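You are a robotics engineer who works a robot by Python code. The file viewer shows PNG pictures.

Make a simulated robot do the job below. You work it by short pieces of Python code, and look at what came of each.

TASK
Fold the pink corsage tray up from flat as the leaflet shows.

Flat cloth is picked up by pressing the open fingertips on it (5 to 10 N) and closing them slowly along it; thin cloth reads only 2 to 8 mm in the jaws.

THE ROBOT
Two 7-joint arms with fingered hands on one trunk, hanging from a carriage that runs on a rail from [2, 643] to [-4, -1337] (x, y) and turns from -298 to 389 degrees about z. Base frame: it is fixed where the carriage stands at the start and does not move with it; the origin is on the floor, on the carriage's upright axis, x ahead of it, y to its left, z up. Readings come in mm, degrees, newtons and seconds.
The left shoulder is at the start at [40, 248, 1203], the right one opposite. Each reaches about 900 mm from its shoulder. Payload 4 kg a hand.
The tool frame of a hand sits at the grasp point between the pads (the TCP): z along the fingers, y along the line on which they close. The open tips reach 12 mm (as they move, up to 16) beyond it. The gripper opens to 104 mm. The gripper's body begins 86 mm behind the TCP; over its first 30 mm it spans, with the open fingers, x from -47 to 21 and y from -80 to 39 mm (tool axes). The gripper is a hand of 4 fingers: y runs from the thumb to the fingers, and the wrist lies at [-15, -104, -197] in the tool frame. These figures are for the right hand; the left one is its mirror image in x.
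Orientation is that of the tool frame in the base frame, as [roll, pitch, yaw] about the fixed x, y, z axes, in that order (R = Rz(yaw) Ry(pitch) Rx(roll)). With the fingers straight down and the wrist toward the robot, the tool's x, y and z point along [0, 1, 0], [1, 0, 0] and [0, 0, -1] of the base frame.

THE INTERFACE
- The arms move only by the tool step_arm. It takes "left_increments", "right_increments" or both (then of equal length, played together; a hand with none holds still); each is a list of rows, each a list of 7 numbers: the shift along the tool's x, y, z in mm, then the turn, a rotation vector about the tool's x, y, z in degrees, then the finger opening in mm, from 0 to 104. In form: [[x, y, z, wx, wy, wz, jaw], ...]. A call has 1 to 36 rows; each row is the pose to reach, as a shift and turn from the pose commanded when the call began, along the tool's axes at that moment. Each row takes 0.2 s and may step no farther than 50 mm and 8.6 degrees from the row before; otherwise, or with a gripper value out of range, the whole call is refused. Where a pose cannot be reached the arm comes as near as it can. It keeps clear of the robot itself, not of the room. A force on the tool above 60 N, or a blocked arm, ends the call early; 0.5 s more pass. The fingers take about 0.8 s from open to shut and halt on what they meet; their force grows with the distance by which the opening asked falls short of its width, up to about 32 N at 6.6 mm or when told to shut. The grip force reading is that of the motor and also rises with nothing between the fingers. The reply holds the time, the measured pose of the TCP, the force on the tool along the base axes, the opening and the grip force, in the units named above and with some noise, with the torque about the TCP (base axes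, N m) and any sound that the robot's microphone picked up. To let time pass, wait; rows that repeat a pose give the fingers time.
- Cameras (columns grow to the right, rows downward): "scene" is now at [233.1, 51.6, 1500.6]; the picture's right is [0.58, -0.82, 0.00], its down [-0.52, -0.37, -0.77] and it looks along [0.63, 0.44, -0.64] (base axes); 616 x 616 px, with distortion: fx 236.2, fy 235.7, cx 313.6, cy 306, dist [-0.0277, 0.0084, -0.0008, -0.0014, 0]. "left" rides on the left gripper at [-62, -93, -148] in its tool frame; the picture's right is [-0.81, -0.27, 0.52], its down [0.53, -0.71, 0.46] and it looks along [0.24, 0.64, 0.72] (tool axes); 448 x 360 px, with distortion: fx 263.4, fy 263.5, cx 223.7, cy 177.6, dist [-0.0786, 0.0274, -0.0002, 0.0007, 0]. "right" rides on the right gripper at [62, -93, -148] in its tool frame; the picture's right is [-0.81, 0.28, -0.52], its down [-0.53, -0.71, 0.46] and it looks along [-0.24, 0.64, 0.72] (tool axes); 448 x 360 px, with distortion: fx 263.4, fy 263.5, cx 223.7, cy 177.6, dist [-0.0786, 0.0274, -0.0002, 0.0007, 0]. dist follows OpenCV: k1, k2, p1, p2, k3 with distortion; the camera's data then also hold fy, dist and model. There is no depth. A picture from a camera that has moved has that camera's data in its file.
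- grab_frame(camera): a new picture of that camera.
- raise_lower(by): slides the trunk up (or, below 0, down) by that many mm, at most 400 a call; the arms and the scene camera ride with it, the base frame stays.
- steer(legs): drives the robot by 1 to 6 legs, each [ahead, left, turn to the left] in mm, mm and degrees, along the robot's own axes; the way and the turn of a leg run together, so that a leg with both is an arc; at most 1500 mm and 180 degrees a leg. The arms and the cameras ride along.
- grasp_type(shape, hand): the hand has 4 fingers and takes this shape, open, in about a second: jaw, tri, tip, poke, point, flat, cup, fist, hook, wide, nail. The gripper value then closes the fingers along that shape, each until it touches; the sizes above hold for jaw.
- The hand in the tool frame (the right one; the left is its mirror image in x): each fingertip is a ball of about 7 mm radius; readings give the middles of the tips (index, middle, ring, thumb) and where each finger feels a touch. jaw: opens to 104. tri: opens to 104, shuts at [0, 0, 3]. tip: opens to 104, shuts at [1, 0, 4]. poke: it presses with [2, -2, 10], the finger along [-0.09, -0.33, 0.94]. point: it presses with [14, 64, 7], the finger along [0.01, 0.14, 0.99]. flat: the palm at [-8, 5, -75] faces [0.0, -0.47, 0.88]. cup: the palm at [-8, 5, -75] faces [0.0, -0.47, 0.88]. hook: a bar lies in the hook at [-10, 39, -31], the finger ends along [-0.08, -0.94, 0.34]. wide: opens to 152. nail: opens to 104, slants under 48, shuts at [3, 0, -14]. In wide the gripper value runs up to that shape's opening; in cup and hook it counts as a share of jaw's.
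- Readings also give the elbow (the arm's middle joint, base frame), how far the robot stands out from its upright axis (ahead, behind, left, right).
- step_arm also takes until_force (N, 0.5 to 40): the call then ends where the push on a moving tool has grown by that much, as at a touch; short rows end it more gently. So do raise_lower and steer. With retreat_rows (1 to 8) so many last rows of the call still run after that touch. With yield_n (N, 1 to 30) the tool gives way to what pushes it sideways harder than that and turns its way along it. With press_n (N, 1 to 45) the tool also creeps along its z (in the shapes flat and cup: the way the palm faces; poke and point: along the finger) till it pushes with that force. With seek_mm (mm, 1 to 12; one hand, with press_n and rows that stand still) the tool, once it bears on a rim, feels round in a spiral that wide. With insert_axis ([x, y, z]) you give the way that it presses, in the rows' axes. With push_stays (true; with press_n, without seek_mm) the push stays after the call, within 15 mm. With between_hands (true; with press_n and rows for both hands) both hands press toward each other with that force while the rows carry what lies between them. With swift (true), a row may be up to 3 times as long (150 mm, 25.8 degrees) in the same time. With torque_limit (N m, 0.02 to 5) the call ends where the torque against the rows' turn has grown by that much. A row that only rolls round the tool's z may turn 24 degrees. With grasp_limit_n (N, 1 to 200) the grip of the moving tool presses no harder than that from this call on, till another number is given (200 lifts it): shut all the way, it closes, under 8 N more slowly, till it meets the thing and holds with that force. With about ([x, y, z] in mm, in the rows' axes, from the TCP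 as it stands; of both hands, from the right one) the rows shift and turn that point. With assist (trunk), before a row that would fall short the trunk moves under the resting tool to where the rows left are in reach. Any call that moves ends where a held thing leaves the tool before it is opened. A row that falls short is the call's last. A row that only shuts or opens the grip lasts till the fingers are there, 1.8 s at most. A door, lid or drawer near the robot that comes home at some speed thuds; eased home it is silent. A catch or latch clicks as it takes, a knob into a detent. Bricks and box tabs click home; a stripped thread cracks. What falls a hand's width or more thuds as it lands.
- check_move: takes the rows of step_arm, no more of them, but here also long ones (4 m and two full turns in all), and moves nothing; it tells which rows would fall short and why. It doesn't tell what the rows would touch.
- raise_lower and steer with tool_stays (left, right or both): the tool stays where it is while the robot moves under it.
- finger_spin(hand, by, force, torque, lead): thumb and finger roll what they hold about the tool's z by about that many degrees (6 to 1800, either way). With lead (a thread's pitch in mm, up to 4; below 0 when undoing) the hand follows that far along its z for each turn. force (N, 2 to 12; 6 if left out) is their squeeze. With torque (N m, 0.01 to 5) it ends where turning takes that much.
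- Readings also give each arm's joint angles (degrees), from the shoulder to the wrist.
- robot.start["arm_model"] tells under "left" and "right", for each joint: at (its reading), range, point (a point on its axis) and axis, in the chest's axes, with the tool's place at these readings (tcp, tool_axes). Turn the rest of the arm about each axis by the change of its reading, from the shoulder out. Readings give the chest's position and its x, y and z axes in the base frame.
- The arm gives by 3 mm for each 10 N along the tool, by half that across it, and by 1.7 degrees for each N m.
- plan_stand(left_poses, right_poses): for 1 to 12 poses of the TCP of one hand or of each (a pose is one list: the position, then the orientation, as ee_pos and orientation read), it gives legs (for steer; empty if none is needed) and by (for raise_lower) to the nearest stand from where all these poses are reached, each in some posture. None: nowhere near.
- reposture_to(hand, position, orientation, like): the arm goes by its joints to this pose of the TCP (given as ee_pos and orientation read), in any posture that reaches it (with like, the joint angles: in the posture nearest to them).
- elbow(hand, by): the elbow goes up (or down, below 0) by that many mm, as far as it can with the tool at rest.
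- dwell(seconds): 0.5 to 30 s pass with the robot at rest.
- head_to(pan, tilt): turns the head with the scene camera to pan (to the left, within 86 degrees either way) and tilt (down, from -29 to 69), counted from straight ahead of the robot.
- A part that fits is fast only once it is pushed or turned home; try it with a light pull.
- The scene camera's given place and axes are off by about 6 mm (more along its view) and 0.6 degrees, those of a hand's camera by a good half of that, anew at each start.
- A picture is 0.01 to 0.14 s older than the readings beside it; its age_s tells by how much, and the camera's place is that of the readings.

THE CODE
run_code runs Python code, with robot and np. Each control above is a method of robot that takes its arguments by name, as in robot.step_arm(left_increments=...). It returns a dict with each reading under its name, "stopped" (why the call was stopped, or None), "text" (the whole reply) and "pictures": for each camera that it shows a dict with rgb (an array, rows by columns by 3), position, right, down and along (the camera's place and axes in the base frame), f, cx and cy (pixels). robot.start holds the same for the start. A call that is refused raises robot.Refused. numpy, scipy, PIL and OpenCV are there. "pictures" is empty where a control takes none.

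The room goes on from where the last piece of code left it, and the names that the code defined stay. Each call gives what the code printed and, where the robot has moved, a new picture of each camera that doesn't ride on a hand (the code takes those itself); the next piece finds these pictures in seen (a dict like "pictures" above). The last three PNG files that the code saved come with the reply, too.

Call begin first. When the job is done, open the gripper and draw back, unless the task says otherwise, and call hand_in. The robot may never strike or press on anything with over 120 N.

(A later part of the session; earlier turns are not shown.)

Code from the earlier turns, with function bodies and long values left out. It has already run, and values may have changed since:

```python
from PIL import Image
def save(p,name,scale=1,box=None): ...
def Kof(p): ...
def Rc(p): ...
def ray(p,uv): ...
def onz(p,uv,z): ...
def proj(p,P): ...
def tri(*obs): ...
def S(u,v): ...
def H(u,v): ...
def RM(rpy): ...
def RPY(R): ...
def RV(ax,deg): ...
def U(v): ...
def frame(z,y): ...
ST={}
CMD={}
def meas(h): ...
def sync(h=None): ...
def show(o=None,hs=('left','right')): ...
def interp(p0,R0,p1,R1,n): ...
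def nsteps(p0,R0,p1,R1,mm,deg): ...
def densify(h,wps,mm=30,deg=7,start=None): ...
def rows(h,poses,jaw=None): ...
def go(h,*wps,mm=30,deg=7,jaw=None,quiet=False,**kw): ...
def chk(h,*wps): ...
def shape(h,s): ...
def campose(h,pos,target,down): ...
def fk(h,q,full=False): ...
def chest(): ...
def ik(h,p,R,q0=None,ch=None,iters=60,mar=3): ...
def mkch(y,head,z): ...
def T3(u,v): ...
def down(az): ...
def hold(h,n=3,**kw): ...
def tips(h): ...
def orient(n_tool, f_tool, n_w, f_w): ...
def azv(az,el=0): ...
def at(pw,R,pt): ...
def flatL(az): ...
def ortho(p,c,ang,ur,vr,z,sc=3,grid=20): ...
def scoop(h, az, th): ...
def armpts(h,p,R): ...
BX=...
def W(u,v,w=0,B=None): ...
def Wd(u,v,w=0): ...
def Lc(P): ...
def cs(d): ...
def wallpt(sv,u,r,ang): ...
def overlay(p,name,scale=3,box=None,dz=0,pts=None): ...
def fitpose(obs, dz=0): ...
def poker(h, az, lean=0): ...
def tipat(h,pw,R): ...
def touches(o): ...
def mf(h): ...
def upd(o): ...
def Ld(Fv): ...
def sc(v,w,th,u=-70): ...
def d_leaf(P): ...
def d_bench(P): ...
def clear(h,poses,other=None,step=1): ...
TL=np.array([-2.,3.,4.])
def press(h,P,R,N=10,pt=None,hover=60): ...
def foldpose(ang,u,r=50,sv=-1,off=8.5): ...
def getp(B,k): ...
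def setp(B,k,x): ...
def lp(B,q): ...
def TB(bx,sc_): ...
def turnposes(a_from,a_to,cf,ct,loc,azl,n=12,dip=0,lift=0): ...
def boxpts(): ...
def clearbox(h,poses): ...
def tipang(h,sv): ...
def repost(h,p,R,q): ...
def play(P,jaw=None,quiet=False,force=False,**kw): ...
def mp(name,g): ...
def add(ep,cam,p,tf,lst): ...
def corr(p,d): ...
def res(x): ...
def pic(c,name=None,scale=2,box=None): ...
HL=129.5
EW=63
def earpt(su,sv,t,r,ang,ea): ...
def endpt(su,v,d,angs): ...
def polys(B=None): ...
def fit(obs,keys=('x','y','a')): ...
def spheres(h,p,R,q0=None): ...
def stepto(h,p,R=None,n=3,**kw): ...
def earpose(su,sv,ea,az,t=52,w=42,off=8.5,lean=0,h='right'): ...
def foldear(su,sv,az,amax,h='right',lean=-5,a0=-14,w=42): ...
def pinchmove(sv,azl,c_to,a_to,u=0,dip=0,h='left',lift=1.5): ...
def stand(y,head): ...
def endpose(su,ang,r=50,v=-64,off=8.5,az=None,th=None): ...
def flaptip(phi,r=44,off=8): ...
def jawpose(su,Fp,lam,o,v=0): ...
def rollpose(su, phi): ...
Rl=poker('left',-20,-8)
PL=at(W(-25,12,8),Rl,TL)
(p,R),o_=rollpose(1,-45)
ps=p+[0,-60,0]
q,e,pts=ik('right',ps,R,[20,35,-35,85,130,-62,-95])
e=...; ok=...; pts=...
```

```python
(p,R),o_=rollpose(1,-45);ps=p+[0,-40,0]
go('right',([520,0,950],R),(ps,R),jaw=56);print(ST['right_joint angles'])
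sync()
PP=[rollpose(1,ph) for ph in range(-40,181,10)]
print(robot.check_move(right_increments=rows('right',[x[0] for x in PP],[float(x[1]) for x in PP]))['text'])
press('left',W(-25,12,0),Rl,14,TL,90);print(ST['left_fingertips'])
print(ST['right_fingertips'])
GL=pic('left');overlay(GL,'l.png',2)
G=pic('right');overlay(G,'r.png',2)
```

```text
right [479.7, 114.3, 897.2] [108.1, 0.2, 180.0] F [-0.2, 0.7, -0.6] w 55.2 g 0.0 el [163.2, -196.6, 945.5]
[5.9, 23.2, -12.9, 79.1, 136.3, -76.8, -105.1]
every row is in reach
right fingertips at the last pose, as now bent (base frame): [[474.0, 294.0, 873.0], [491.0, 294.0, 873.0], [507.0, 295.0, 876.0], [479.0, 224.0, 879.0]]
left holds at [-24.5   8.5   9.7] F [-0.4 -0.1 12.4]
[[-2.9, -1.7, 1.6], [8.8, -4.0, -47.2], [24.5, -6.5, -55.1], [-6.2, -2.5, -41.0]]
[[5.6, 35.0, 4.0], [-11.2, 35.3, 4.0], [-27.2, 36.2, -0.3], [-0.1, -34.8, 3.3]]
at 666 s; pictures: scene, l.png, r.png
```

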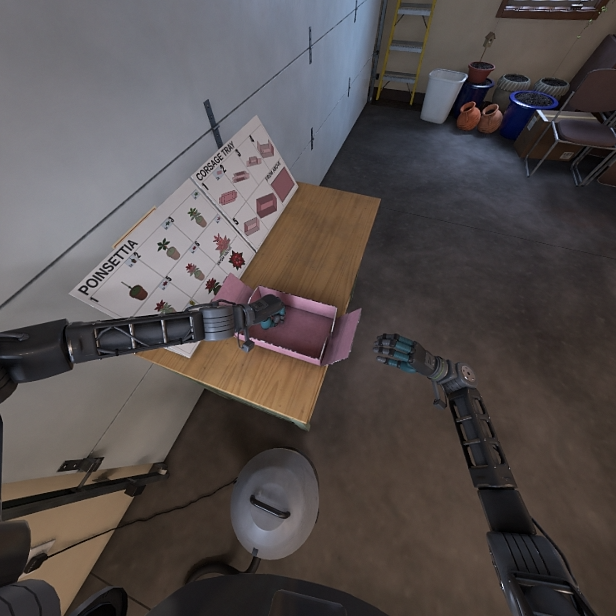

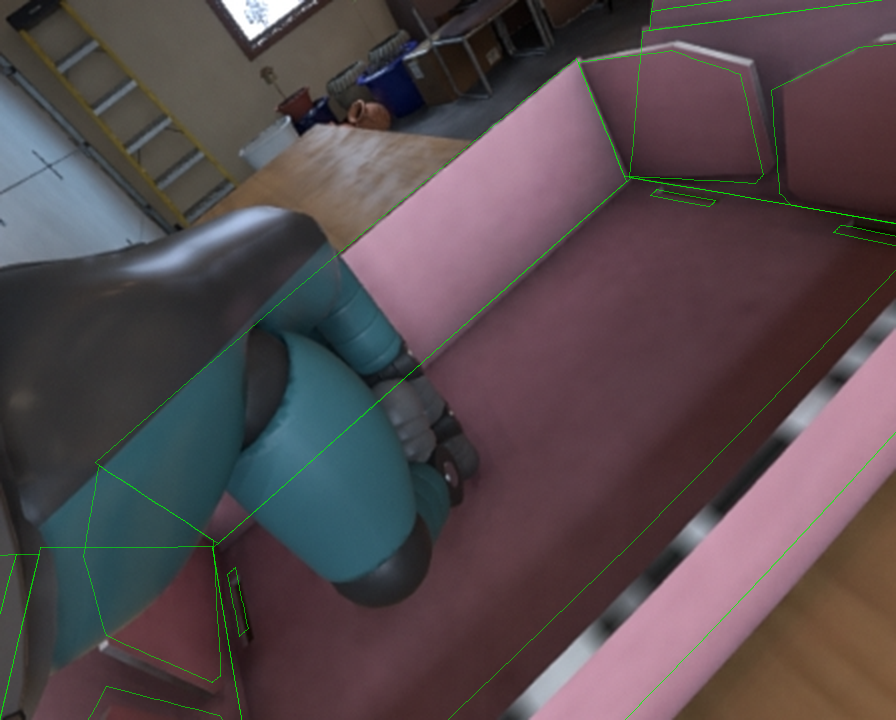

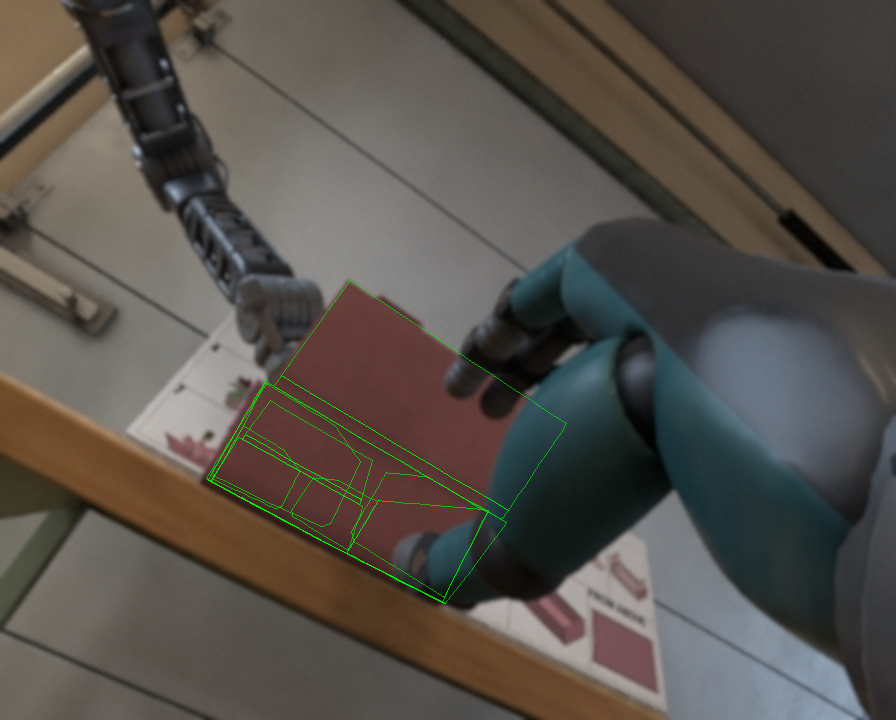

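```python
def report(h,o):
    t=ST.get(h+'_touch');pm,Rm=meas(h)
    tt={'IMRT'[i]:Lc(pm+Rm@np.array(x)).round().tolist() for i,x in enumerate(t) if x is not None} if t else None
    T=tips(h)
    print('  mid',Lc(T[1]),'th',Lc(T[3]),'F',Ld(mf(h)),'w',ST[h+'_gripper_width'],'g',ST[h+'_grip_force'],tt,o['stopped'] or '',[ln for ln in o['text'].split('\n') if any(w in ln.lower() for w in('sound','heard','click'))] or '')
def roll(su,a,b,o_=None,n=2,**kw):
    k=max(1,int(np.ceil(abs(b-a)/5)));PP=[rollpose(su,ph) for ph in np.linspace(a,b,k+1)[1:]]
    js=[float(x[1]) if o_ is None else o_ for x in PP]
    o=play({'right':[x[0] for x in PP]+[PP[-1][0]]*n},{'right':js+[js[-1]]*n},quiet=True,force=True,**kw)
    print(b,end='');report('right',o);return o
sync('right');go('right',rollpose(1,-45)[0],quiet=True,grasp_limit_n=20);sync('right')
a=-45
for b in (-30,-15,0,15,30,45,60,75,90):
    o=roll(1,a,b,56);a=b
    if o['stopped'] or np.linalg.norm(mf('right'))>8: break
BX['end'][1]=[90,a/2,a/2]
GL=pic('left');overlay(GL,'l.png',2)
G=pic('right');overlay(G,'r.png',2)
Sc=pic('scene');bx=overlay(Sc,'a.png',5,True);print(bx)
```

```text
-30  mid [192.8   1.4  95.7] th [215.6  -9.8  29.4] F [ 0.2 -0.4  0. ] w 55.2 g 0.0 None  
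-15  mid [166.2   1.8 106.5] th [188.6  -9.3  39.2] F [-0.1  0.1  0.2] w 55.4 g 0.0 {'I': [158.0, -19.0, 106.0]}  
0  mid [137.1   1.7 109.7] th [159.5  -9.4  42.4] F [ 0.8 -0.4  0. ] w 55.7 g 0.0 {'I': [129.0, -19.0, 110.0]}  
15  mid [125.2   2.3 109.9] th [152.7  -8.8  44.5] F [ 1.6 -0.3  0.2] w 54.9 g 0.1 {'I': [118.0, -20.0, 107.0], 'M': [118.0, -2.0, 106.0]}  
30  mid [114.1   1.3 107.3] th [145.4  -9.7  44.9] F [ 2.5 -0.7  0.5] w 54.9 g 0.0 {'M': [108.0, -2.0, 102.0]}  
45  mid [102.    2.2 103.3] th [138.1 -10.   41.7] F [ 2.3 -0.2  1. ] w 55.6 g 0.1 {'M': [94.0, -3.0, 98.0]}  
60  mid [89.8  1.4 94.1] th [136.6  -9.5  40.3] F [2.2 0.5 1.8] w 55.7 g 0.0 {'M': [84.0, 1.0, 88.0], 'T': [130.0, -10.0, 41.0]}  
75  mid [85.1  0.1 82.1] th [137.  -10.7  40.8] F [ 2.4 -0.4  1.7] w 49.6 g 1.4 {'M': [81.0, 1.0, 75.0], 'T': [131.0, -11.0, 41.0]}  
90  mid [80.9  0.  70.3] th [137.4 -11.7  37.6] F [ 1.8 -0.1  2.2] w 50.3 g 0.8 {'M': [77.0, 2.0, 62.0], 'T': [131.0, -11.0, 37.0]}  
(179, 244, 362, 388)
at 681 s; pictures: scene, l.png, r.png, a.png
```

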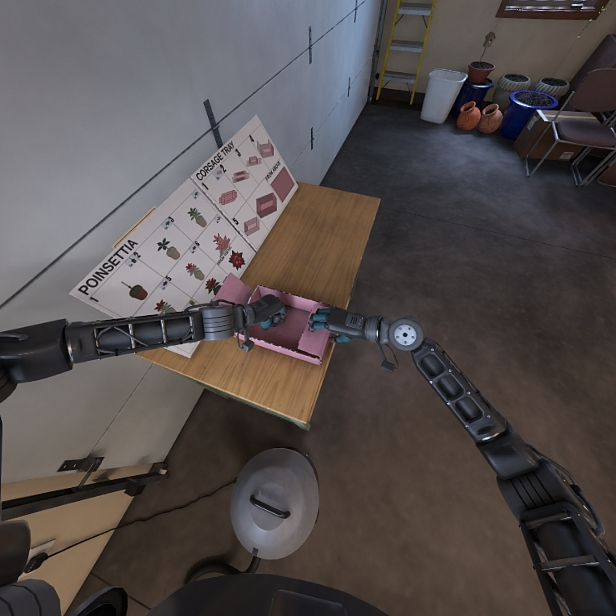

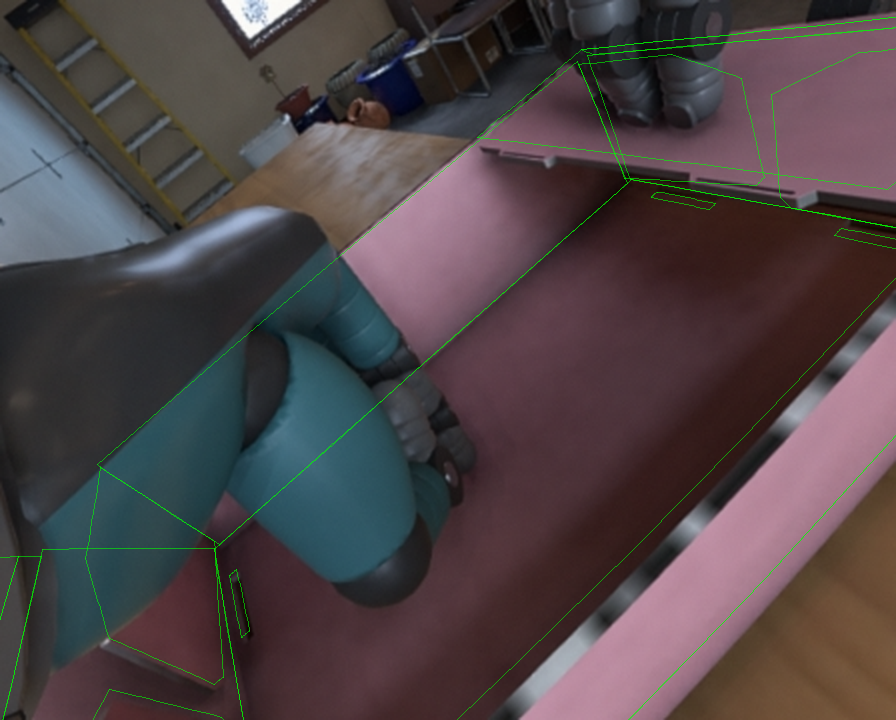

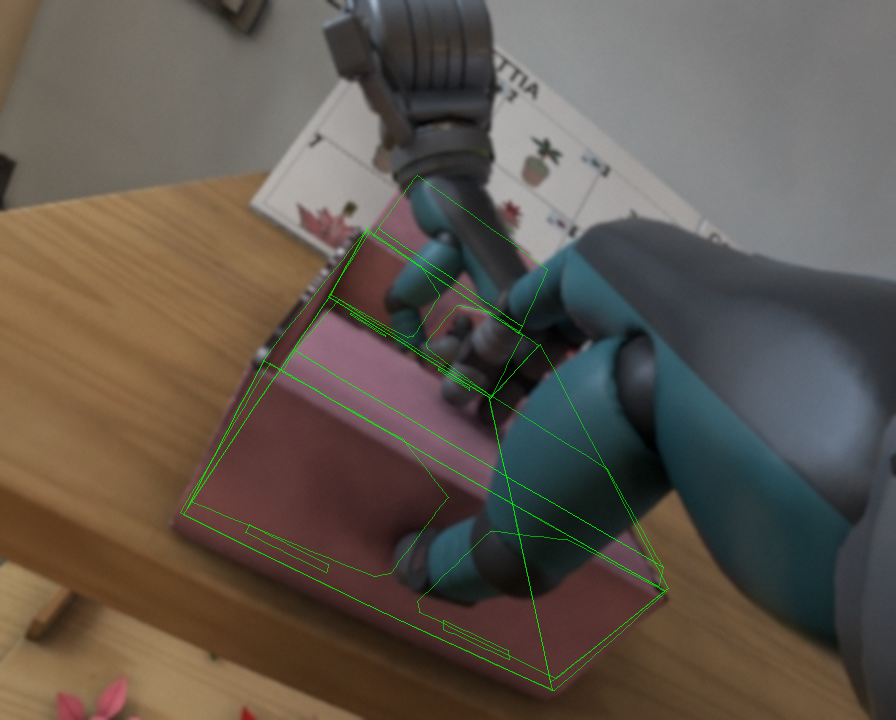

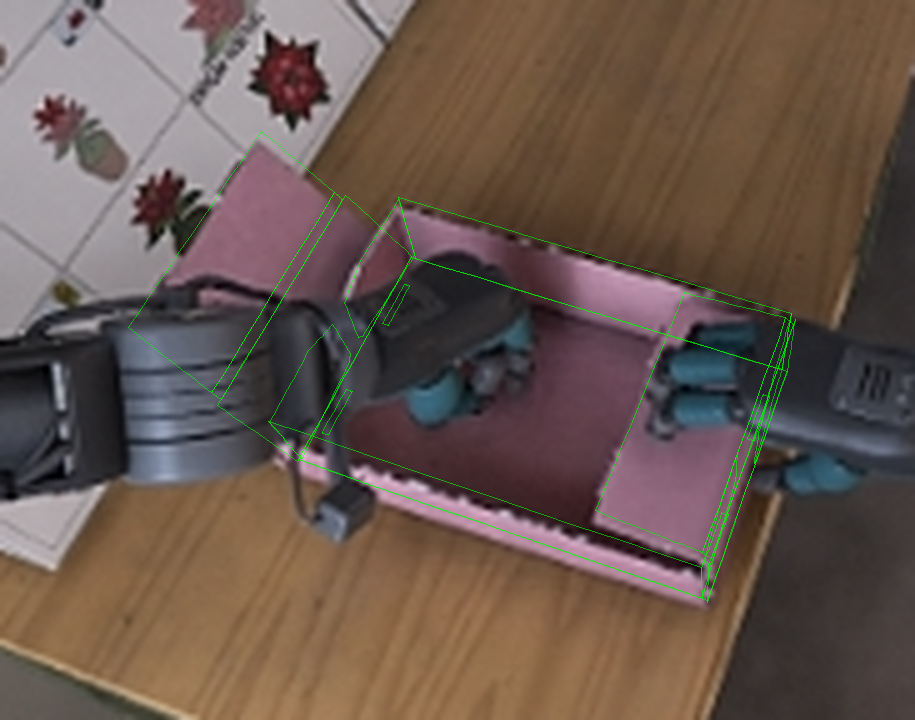

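```python
for b,oo in ((105,48),(120,43),(135,36),(150,28)):
    o=roll(1,a,b,oo,n=3);a=b
    if o['stopped'] or np.linalg.norm(mf('right'))>9: break
BX['end'][1]=[90,a/2,a/2]
GL=pic('left');overlay(GL,'l.png',2)
G=pic('right');overlay(G,'r.png',2)
Sc=pic('scene');bx=overlay(Sc,'a.png',5,True);print(bx)
```

```text
105  mid [80.7  2.  61. ] th [137.5  -9.9  38.1] F [ 1.8 -0.6  3. ] w 44.9 g 1.1 {'M': [78.0, 3.0, 53.0], 'T': [131.0, -10.0, 38.0]}  
120  mid [82.6  1.5 48.7] th [138.8  -9.8  35.7] F [ 1.5 -0.1  3.2] w 40.7 g 1.0 {'M': [83.0, 3.0, 42.0], 'R': [88.0, 20.0, 44.0], 'T': [131.0, -9.0, 35.0]}  
135  mid [89.4  1.5 38.9] th [137.8  -9.4  32.7] F [0.7 0.3 3.5] w 34.2 g 1.5 {'I': [95.0, -14.0, 34.0], 'M': [92.0, 4.0, 32.0], 'T': [131.0, -9.0, 34.0]}  
150  mid [94.8  0.3 29.9] th [137.6  -9.7  29.6] F [3.5 0.6 3.8] w 26.0 g 1.4 {'I': [101.0, -17.0, 27.0], 'M': [101.0, -1.0, 27.0], 'T': [131.0, -9.0, 29.0]}  
(179, 244, 362, 389)
at 688 s; pictures: scene, l.png, r.png, a.png
```

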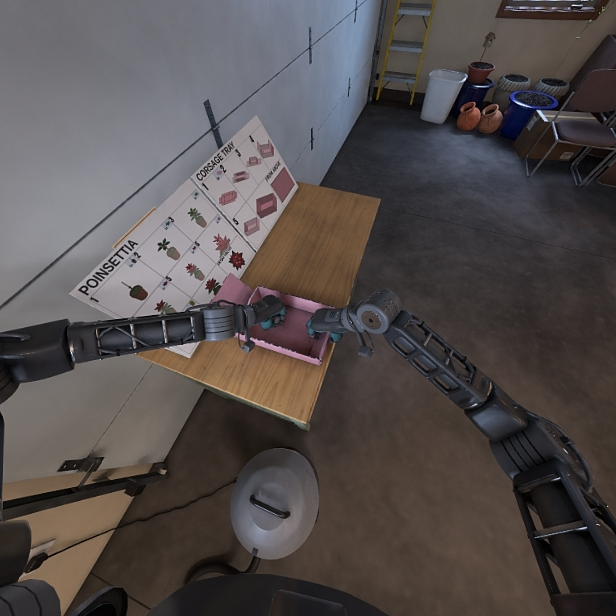

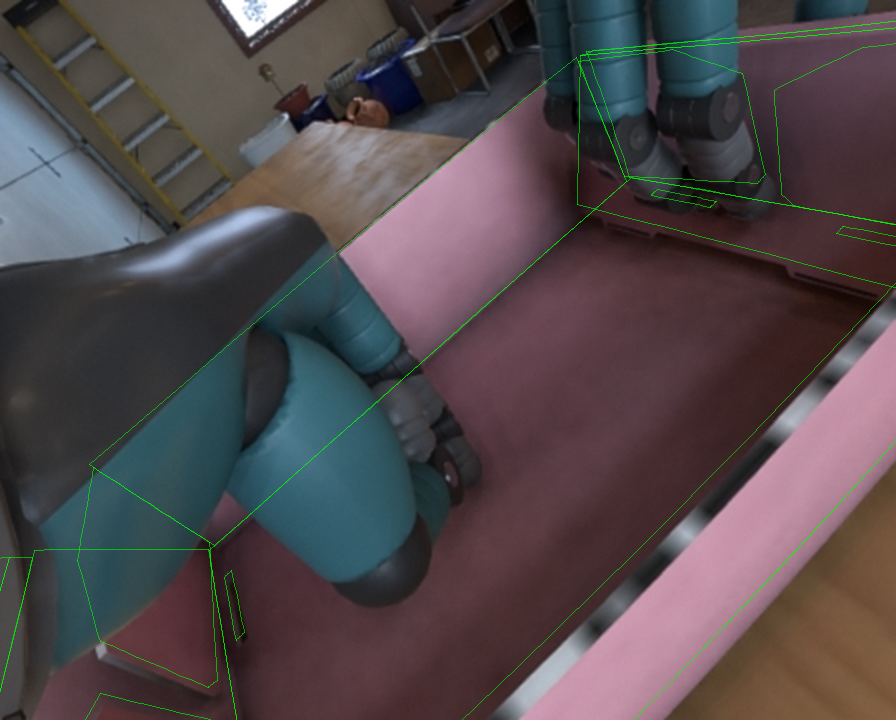

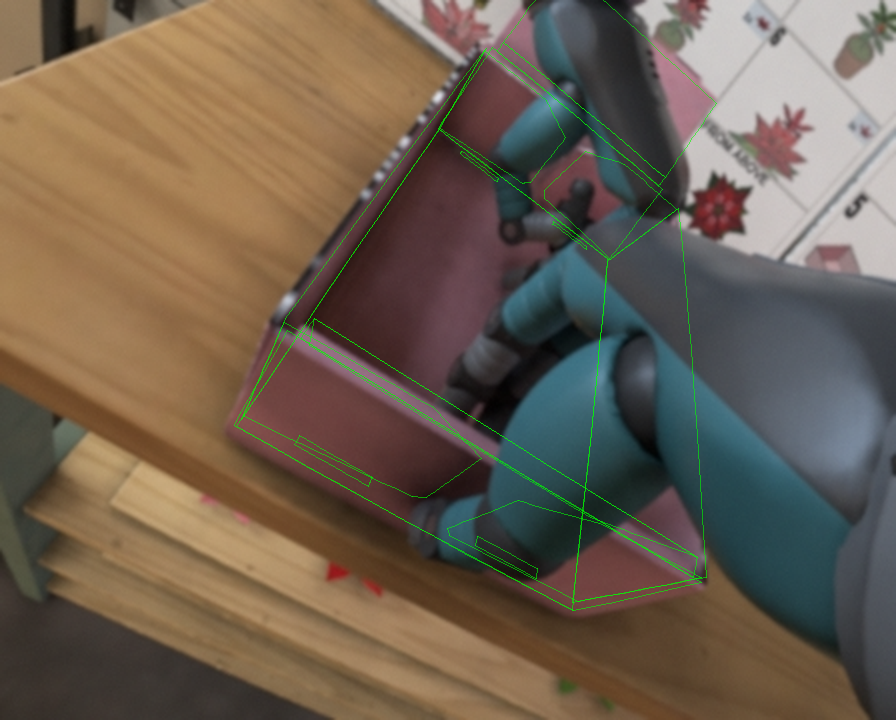

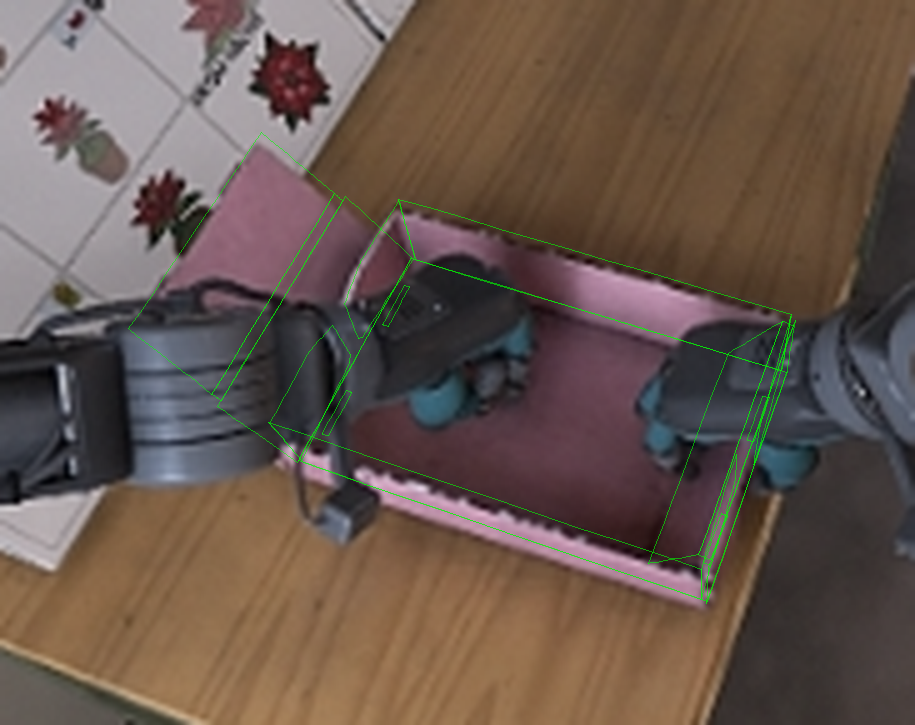

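```python
for b,oo in ((160,21),(170,14),(180,7)):
    o=roll(1,a,b,oo,n=4);a=b
    if o['stopped'] or np.linalg.norm(mf('right'))>12: break
print(o['text'])
BX['end'][1]=[90,a/2,a/2]
GL=pic('left','l.png',4,(260,0,448,170))
G=pic('right');overlay(G,'r.png',2)
```

```text
160  mid [100.7   1.4  24.8] th [138.   -7.6  26.4] F [0.4 0.1 3.9] w 21.6 g 1.6 {'I': [107.0, -14.0, 23.0], 'M': [106.0, 1.0, 24.0], 'R': [108.0, 19.0, 27.0], 'T': [131.0, -7.0, 27.0]}  
170  mid [101.8   1.1  23.8] th [136.8  -9.3  28. ] F [-1.1 -1.   6. ] w 19.2 g 19.9 {'I': [109.0, -17.0, 23.0], 'M': [106.0, 4.0, 20.0], 'R': [109.0, 18.0, 25.0], 'T': [132.0, -9.0, 27.0]}  
180  mid [103.4   1.3  24.2] th [136.4  -9.6  28.1] F [-6.7  0.8  7.1] w 18.6 g 19.4 {'I': [109.0, -17.0, 23.0], 'M': [107.0, 3.0, 19.0], 'R': [110.0, 17.0, 26.0], 'T': [132.0, -10.0, 28.0]}  
time_s: 692.7
left_ee_pos: [501.6, 409.9, 861.6]
left_orientation: [167.9, 5.4, 68.6]
left_wrist_force: [-0.1, -4.6, 14.4]
left_mean force: [0.44, -4.75, 13.98]
left_still pressing with: 14
left_ft_torque: [-0.14, 0.07, 0.09]
left_gripper_width: 0.3
left_grip_force: 0.0
left_shape: poke
left_fingertips: [[-3.5, -8.0, -1.6], [8.8, -4.0, -47.2], [24.5, -6.5, -55.1], [-5.7, -3.2, -41.3]]
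left_touch: [[-6.2, -6.6, 7.0], -, -, -]
left_joint angles: [79.5, 58.1, -111.0, 108.8, 31.5, -21.8, 60.2]
left_elbow: [138.0, 687.8, 1193.2]
right_ee_pos: [480.2, 265.6, 881.0]
right_orientation: [-175.7, -0.1, -179.7]
right_wrist_force: [0.8, 6.7, 7.2]
right_mean force: [0.78, 6.72, 7.15]
right_ft_torque: [0.27, -0.02, 0.09]
right_gripper_width: 18.6
right_grip_force: 19.4
right_shape: jaw
right_fingertips: [[6.8, 14.7, 3.8], [-11.2, 16.3, 3.6], [-26.7, 14.6, 0.0], [-0.1, -16.9, 2.2]]
right_touch: [[7.0, 10.6, 5.1], [-12.5, 13.4, 9.2], [-27.1, 9.7, 2.2], [0.1, -12.3, 2.3]]
right_joint angles: [49.5, 22.3, -62.6, 92.7, 65.7, -69.0, -23.4]
right_elbow: [340.6, -141.6, 1047.5]
right joints allow a turn about the tool's z of: [110.0, -140.0]
trunk travel left (down, up): [-359.0, 404.0]
robot x, y, heading: [3.3, 148.9, 9.9]
stands out: [583.0, 94.0, 586.0, 423.0]
chest position: [0.3, 151.4, 1237.8]
chest axes: [[0.9847, 0.1745, 0.0014], [-0.1745, 0.9847, 0.0006], [-0.0013, -0.0008, 1.0]]
head pan, tilt: [10.0, 60.0]
at 693 s; pictures: scene, l.png, r.png
```

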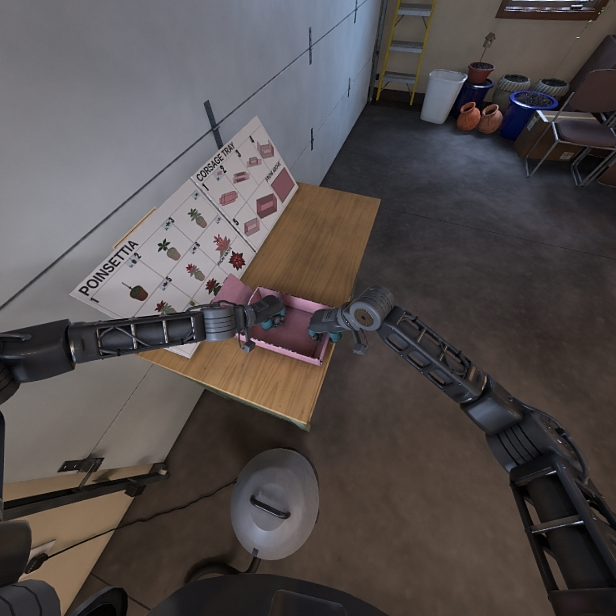

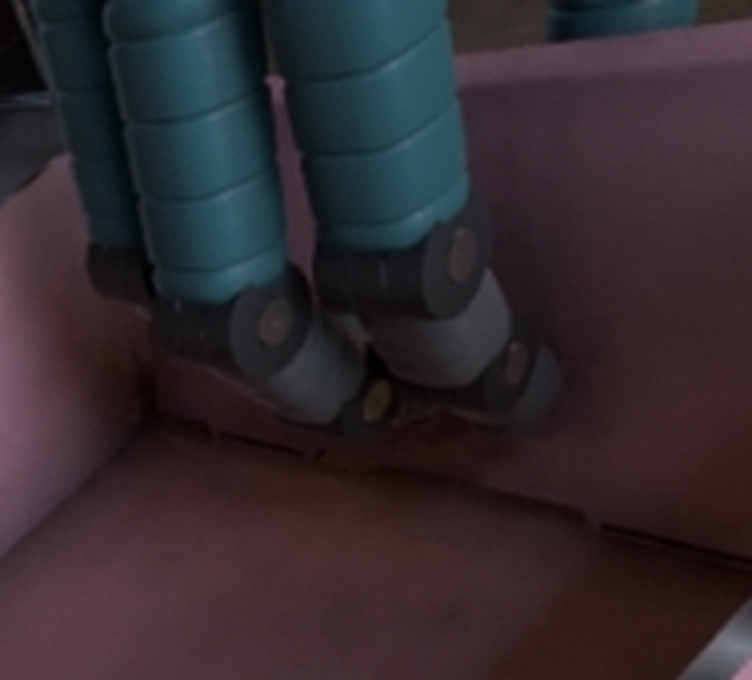

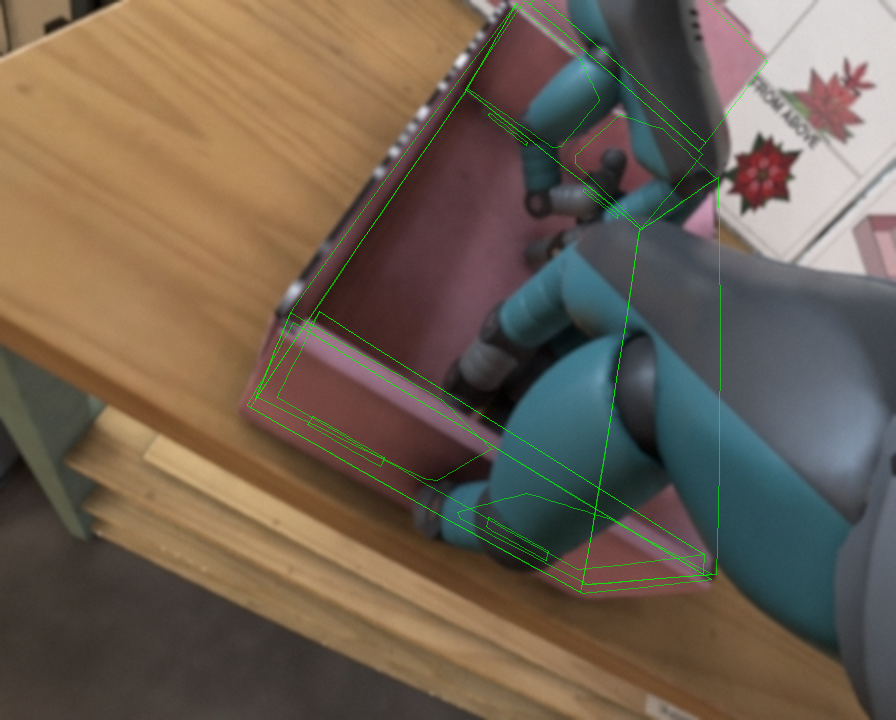

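```python
def st(h,p,R,j,n=4,**kw):
    ps=densify(h,[(p,R)],5,3);o=play({h:ps+[ps[-1]]*n},{h:j},quiet=True,force=True,**kw);report(h,o);return o
p,R=CMD['right'];print(Lc(p),Lc(meas('right')[0]))
o=st('right',p+Wd(-3,0,2.5),R,7)
p,R=CMD['right']
o=st('right',p+Wd(0,0,1.5),RV(Wd(0,1),5)@R,7)
GL=pic('left','l.png',4,(260,0,448,170))
```

```text
[125.7 -11.   27.3] [119.4  -9.8  29. ]
  mid [103.1   1.3  24.2] th [136.1  -9.6  28.2] F [-3.   0.7  4.6] w 18.7 g 20.0 {'I': [109.0, -17.0, 24.0], 'M': [107.0, 3.0, 19.0], 'R': [109.0, 18.0, 26.0], 'T': [131.0, -10.0, 28.0]}  
  mid [103.3   1.1  24.6] th [134.8  -9.2  26.1] F [-2.2 -0.6  1.1] w 18.9 g 20.0 {'I': [109.0, -15.0, 23.0], 'M': [109.0, 1.0, 23.0], 'R': [110.0, 18.0, 26.0], 'T': [130.0, -10.0, 26.0]}
at 696 s; pictures: scene, l.png
```

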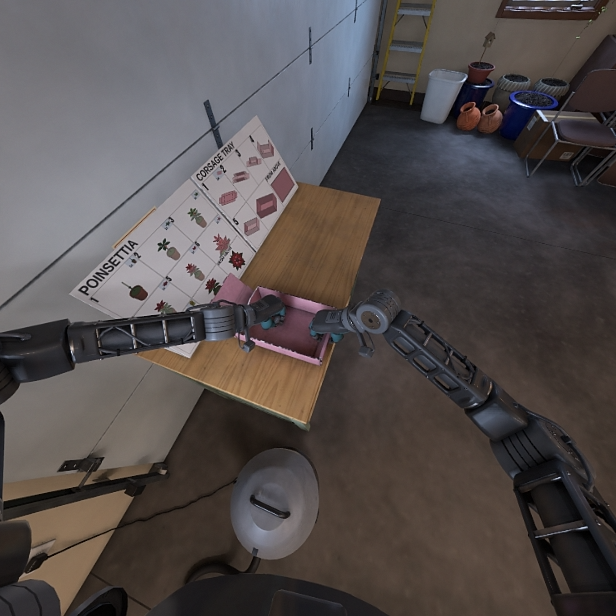

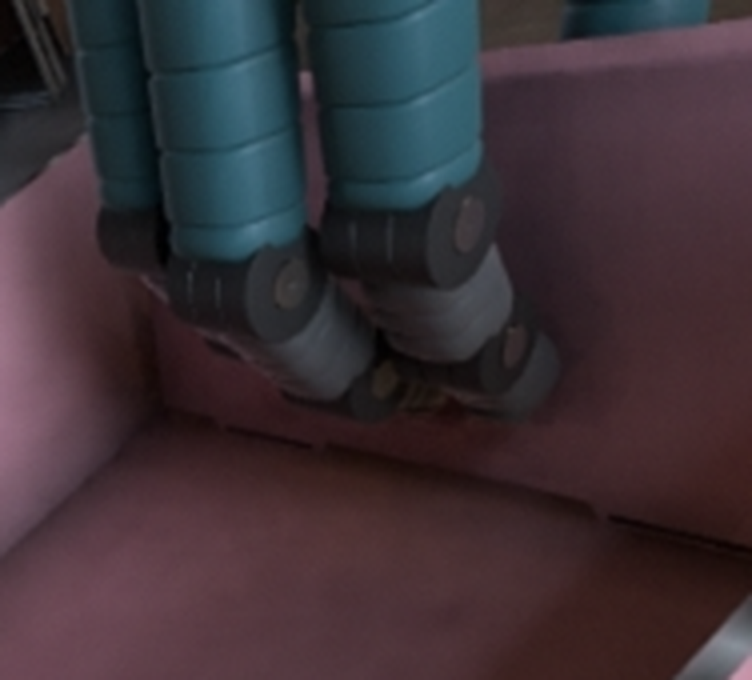

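```python
t=TB((260,0),4)
def onplane(p,uv,axis,val):
    o,d=ray(p,uv);o=Lc(o);d=Ld(d);return o+d*(val-o[axis])/d[axis]
print('flap corner (v=71)',onplane(GL,t(165,412),1,71))
for uv in ((225,432),(320,450),(600,522),(750,556)): print('tab',onplane(GL,t(*uv),2,0.5))
for uv in ((450,478),(590,505)): print('edge',onplane(GL,t(*uv),2,2))
for uv in ((600,47),(740,35)): print('rim far',onplane(GL,t(*uv),0,129))
for uv in ((600,72),(740,62)): print('rim near',onplane(GL,t(*uv),0,122))
im=np.clip(GL['rgb'][0:170,260:448].astype(float)/255,0,1)**0.6*255
Image.fromarray(im.astype('u1')).resize((188*6,170*6),Image.LANCZOS).save('l.png')
G=pic('right','r.png',5,(90,110,380,320))
```

```text
flap corner (v=71) [105.6  71.    2. ]
tab [105.5  52.4   0.5]
tab [106.9  27.6   0.5]
tab [106.6 -29.3   0.5]
tab [107.3 -50.9   0.5]
edge [106.5  -2.4   2. ]
edge [108.2 -26.8   2. ]
rim far [129.  -19.4  64.7]
rim far [129.  -36.2  64.2]
rim near [122.  -23.7  64.8]
rim near [122.  -40.   64.4]
at 696 s; pictures: l.png, r.png
```

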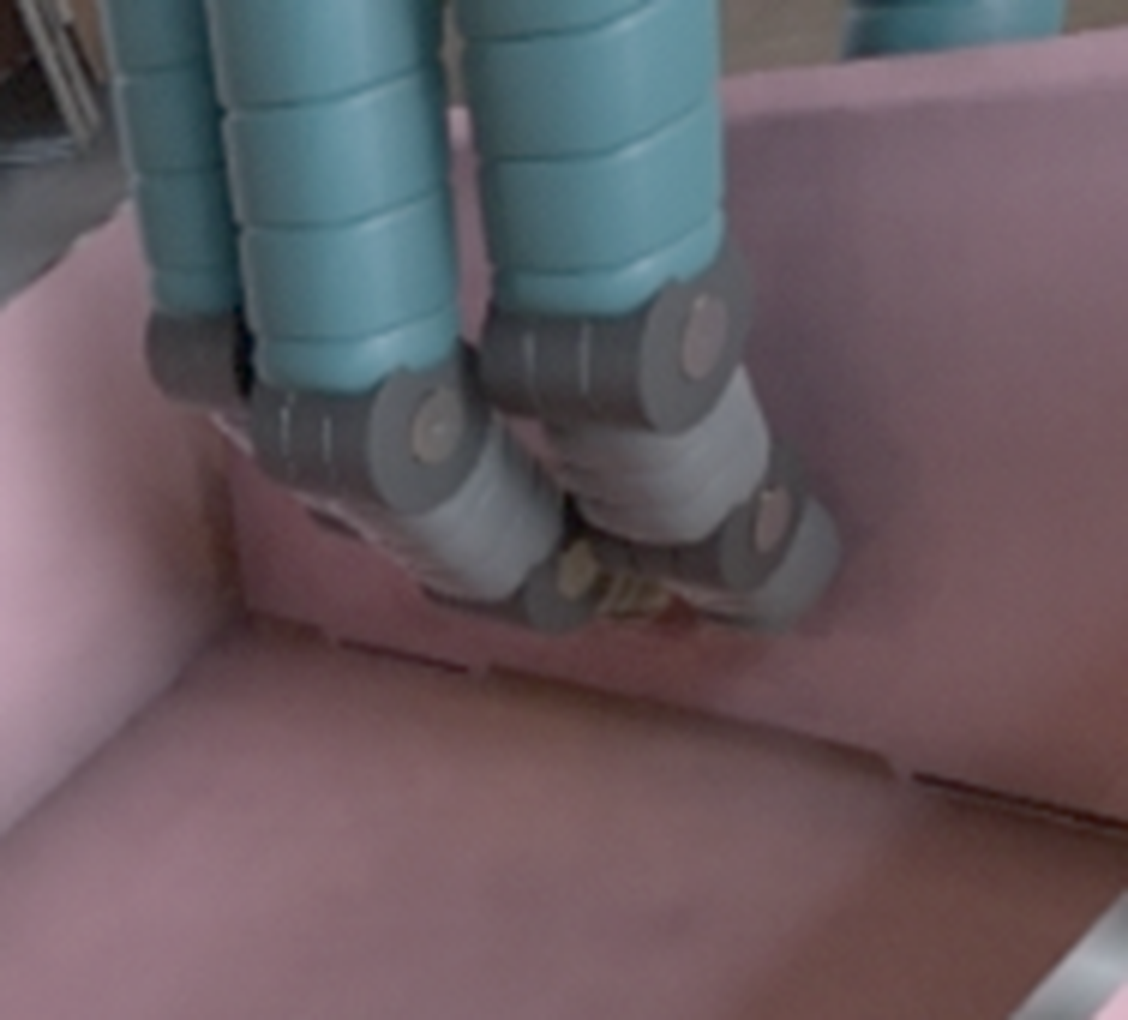

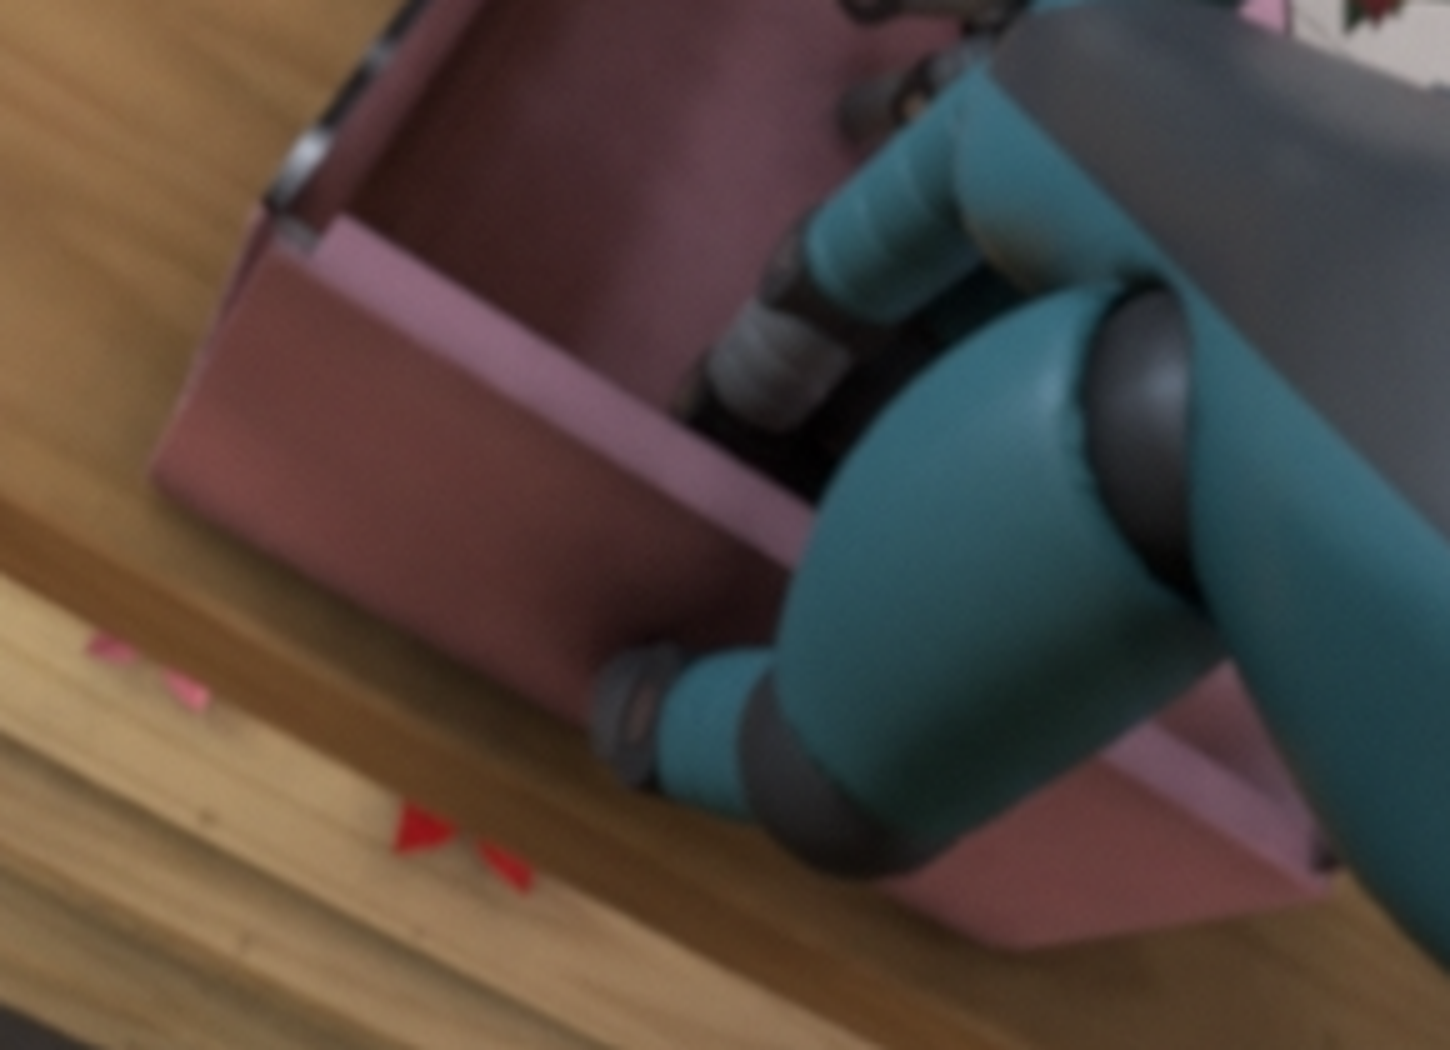

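```python
p,R=CMD['right']
o=st('right',p,R,27,n=2)
(p2,R2),_=jawpose(1,np.array([31,14.5]),0,27)
print(Lc(p2))
o=st('right',p2,R2,27,n=3)
o=st('right',p2+Wd(3,0,0),R2,5,n=5,grasp_limit_n=20)
GL=pic('left','l.png',4,(260,0,448,170))
```

```text
mid [100.3   0.4  23.8] th [139.   -8.5  26.1] F [-1.1 -0.6  1.1] w 28.1 g 0.0 {'I': [106.0, -15.0, 22.0]}  
[119.5 -11.   17.8]
  mid [98.9  0.4  9.8] th [137.5  -9.9  11.8] F [-1.7 -0.1  1.8] w 28.5 g 13.4 {'I': [104.0, -15.0, 9.0], 'M': [105.0, 1.0, 9.0], 'R': [106.0, 18.0, 12.0], 'T': [130.0, -10.0, 12.0]}  
  mid [104.6   1.2  11.4] th [135.8  -8.9  12.9] F [ 0.3 -1.   2.6] w 21.9 g 20.5 {'I': [112.0, -15.0, 10.0], 'M': [110.0, 1.0, 11.0], 'R': [111.0, 18.0, 14.0], 'T': [131.0, -9.0, 14.0]}
at 701 s; pictures: scene, l.png
```

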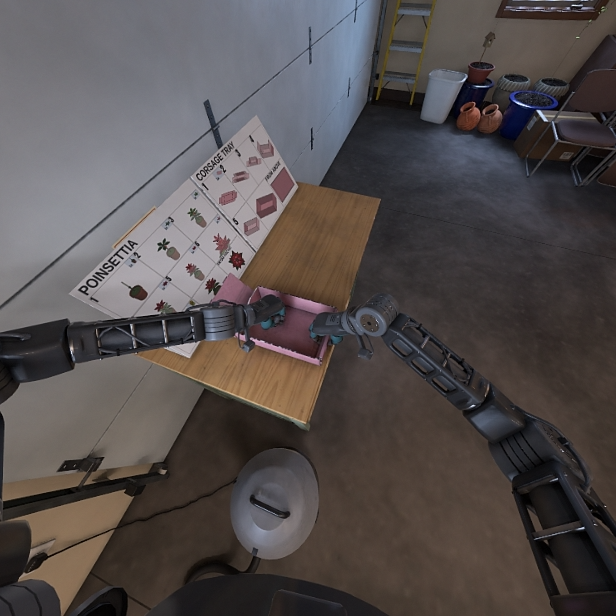

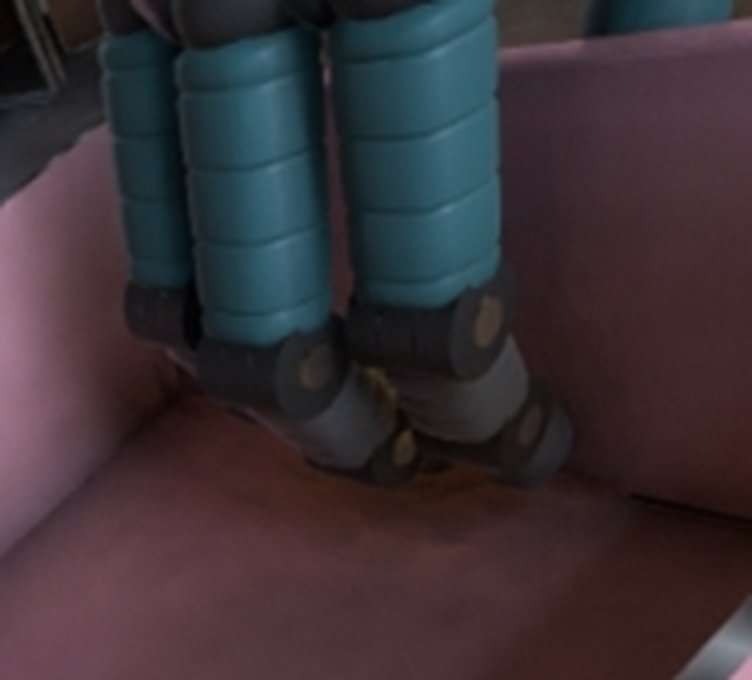

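```python
p,R=CMD['right']
o=st('right',p+Wd(1,0,2.5),R,5,n=3)
for gl in (25,32):
    p,R=CMD['right']
    o=st('right',p+Wd(1,0,0),R,0,n=5,grasp_limit_n=gl)
    if 'click' in o['text'].lower(): break
print(o['text'][-900:])
GL=pic('left','l.png',4,(260,0,448,170))
```

```text
mid [109.3   2.2  13.5] th [137.   -8.1  14.9] F [ 1.1 -0.6 -3.2] w 17.2 g 20.4 {'I': [114.0, -15.0, 13.0], 'M': [114.0, 2.0, 12.0], 'R': [113.0, 18.0, 16.0], 'T': [131.0, -8.0, 14.0]}  
  mid [113.1   2.4  14. ] th [132.9  -9.   15.5] F [ 2.8 -1.4 -4.6] w 9.9 g 25.4 {'I': [118.0, -15.0, 14.0], 'M': [119.0, 1.0, 14.0], 'R': [118.0, 17.0, 17.0], 'T': [127.0, -10.0, 15.0]}  
  mid [113.5   2.3  14.2] th [132.  -10.4  15.5] F [-0.6 -0.5 -3.9] w 8.1 g 31.9 {'I': [118.0, -14.0, 14.0], 'M': [118.0, 2.0, 14.0], 'R': [118.0, 17.0, 18.0], 'T': [127.0, -10.0, 17.0]}  
, 1194.5]
right_ee_pos: [480.3, 261.1, 869.1]
right_orientation: [-179.8, -0.1, -179.5]
right_wrist_force: [-0.8, 0.6, -3.3]
right_mean force: [-0.48, 0.63, -3.87]
right_ft_torque: [0.05, -0.01, 0.04]
right_gripper_width: 8.1
right_grip_force: 31.9
right_shape: jaw
right_fingertips: [[5.1, 9.3, 3.2], [-12.1, 10.3, 2.8], [-27.6, 11.0, -0.7], [0.8, -8.1, 1.6]]
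right_touch: [[4.6, 5.9, 3.5], [-11.4, 5.9, 2.8], [-26.8, 5.8, -0.9], [-0.1, -3.4, -0.2]]
right_joint angles: [46.2, 24.4, -61.1, 93.5, 67.1, -64.6, -27.0]
right_elbow: [329.5, -154.9, 1035.3]
right joints allow a turn about the tool's z of: [120.0, -150.0]
trunk travel left (down, up): [-359.0, 404.0]
robot x, y, heading: [3.3, 148.9, 9.9]
stands out: [583.0, 94.0, 587.0, 436.0]
chest position: [1.0, 151.6, 1238.5]
chest axes: [[0.9847, 0.1745, 0.0006], [-0.1745, 0.9847, 0.0004], [-0.0005, -0.0005, 1.0]]
head pan, tilt: [10.0, 60.0]
at 705 s; pictures: scene, l.png
```

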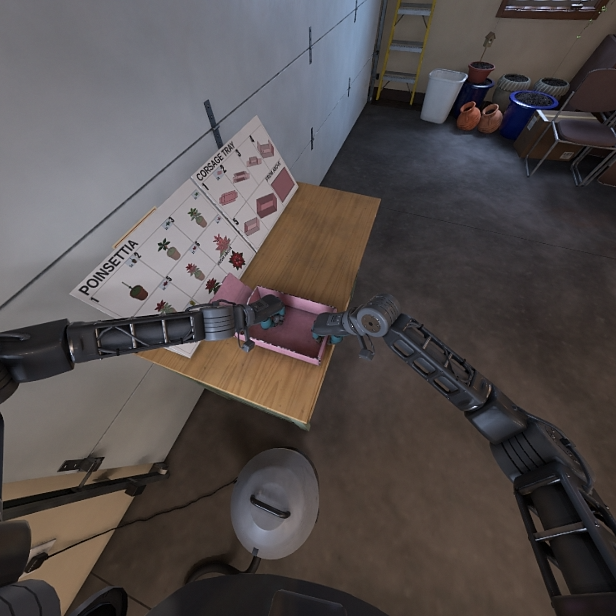

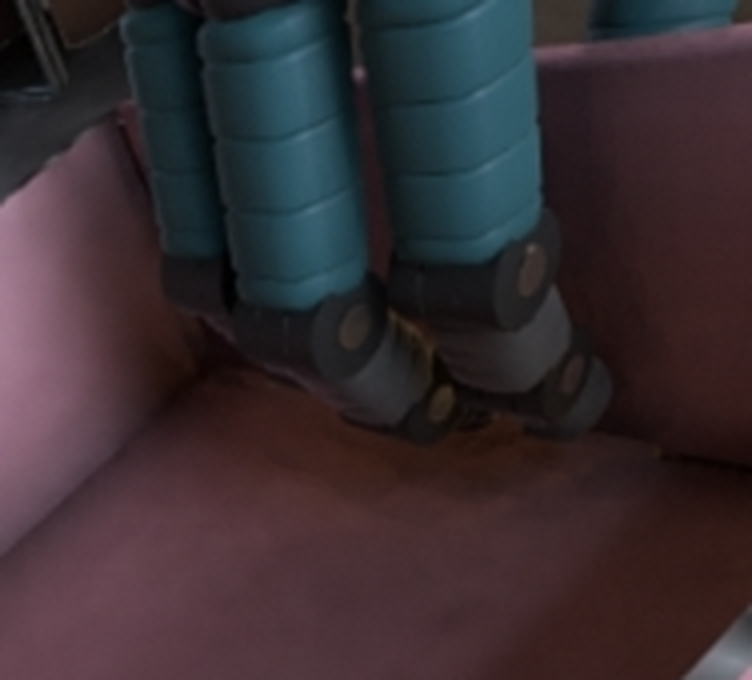

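```python
print([k for k in o.keys() if not k.startswith(('left','right'))]);print(o['text'][:400])
p,R=CMD['right']
o=st('right',p+Wd(0,0,-2.5),R,0,n=4)
o=st('right',p+Wd(0,0,-2.5),R,0,n=3,grasp_limit_n=8)
o=st('right',p+Wd(0,0,-2.),R,16,n=3)
o=st('right',p+Wd(0,0,-1.),R,30,n=3)
GL=pic('left','l.png',4,(260,0,448,170))
```

```text
['stopped', 'text', 'time_s', 'trunk travel left (down, up)', 'robot x, y, heading', 'stands out', 'chest position', 'chest axes', 'head pan, tilt', 'pictures']
time_s: 704.7
left_ee_pos: [500.6, 411.7, 861.4]
left_orientation: [168.3, 5.2, 68.8]
left_wrist_force: [-0.2, 0.1, 13.7]
left_mean force: [0.97, 0.1, 13.79]
left_still pressing with: 14
left_ft_torque: [-0.04, 0.11, -0.01]
left_gripper_width: 0.3
left_grip_force: 0.0
left_shape: poke
left_fingertips: [[-4.7, -7.5, -0.7], [8.8, -4.0, -47.2], [24.5, -6.5, -55.1], [-5.7, -3.2, -41.3]]
left_touch: [[
  mid [113.5   2.4  13.9] th [132.  -10.3  15.2] F [-1.2 -0.9  0.5] w 8.2 g 32.1 {'I': [117.0, -15.0, 13.0], 'M': [118.0, 2.0, 14.0], 'R': [118.0, 18.0, 17.0], 'T': [127.0, -9.0, 16.0]}  
  mid [112.8   2.4  14. ] th [133.7  -8.1  13.5] F [-1.7 -1.   2.6] w 8.1 g 8.2 {'I': [118.0, -15.0, 14.0], 'M': [118.0, 1.0, 13.0], 'R': [118.0, 18.0, 17.0], 'T': [128.0, -9.0, 14.0]}  
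  mid [109.4  -0.6  12.9] th [139.8 -10.2  12.5] F [ 0.   0.  -0.1] w 15.3 g 0.0 None  ['heard: click, click, click, click']
  mid [102.3  -0.7  12.7] th [148.8 -11.   13.8] F [-0.2 -0.1  0.1] w 27.3 g 0.1 None
at 712 s; pictures: scene, l.png
```

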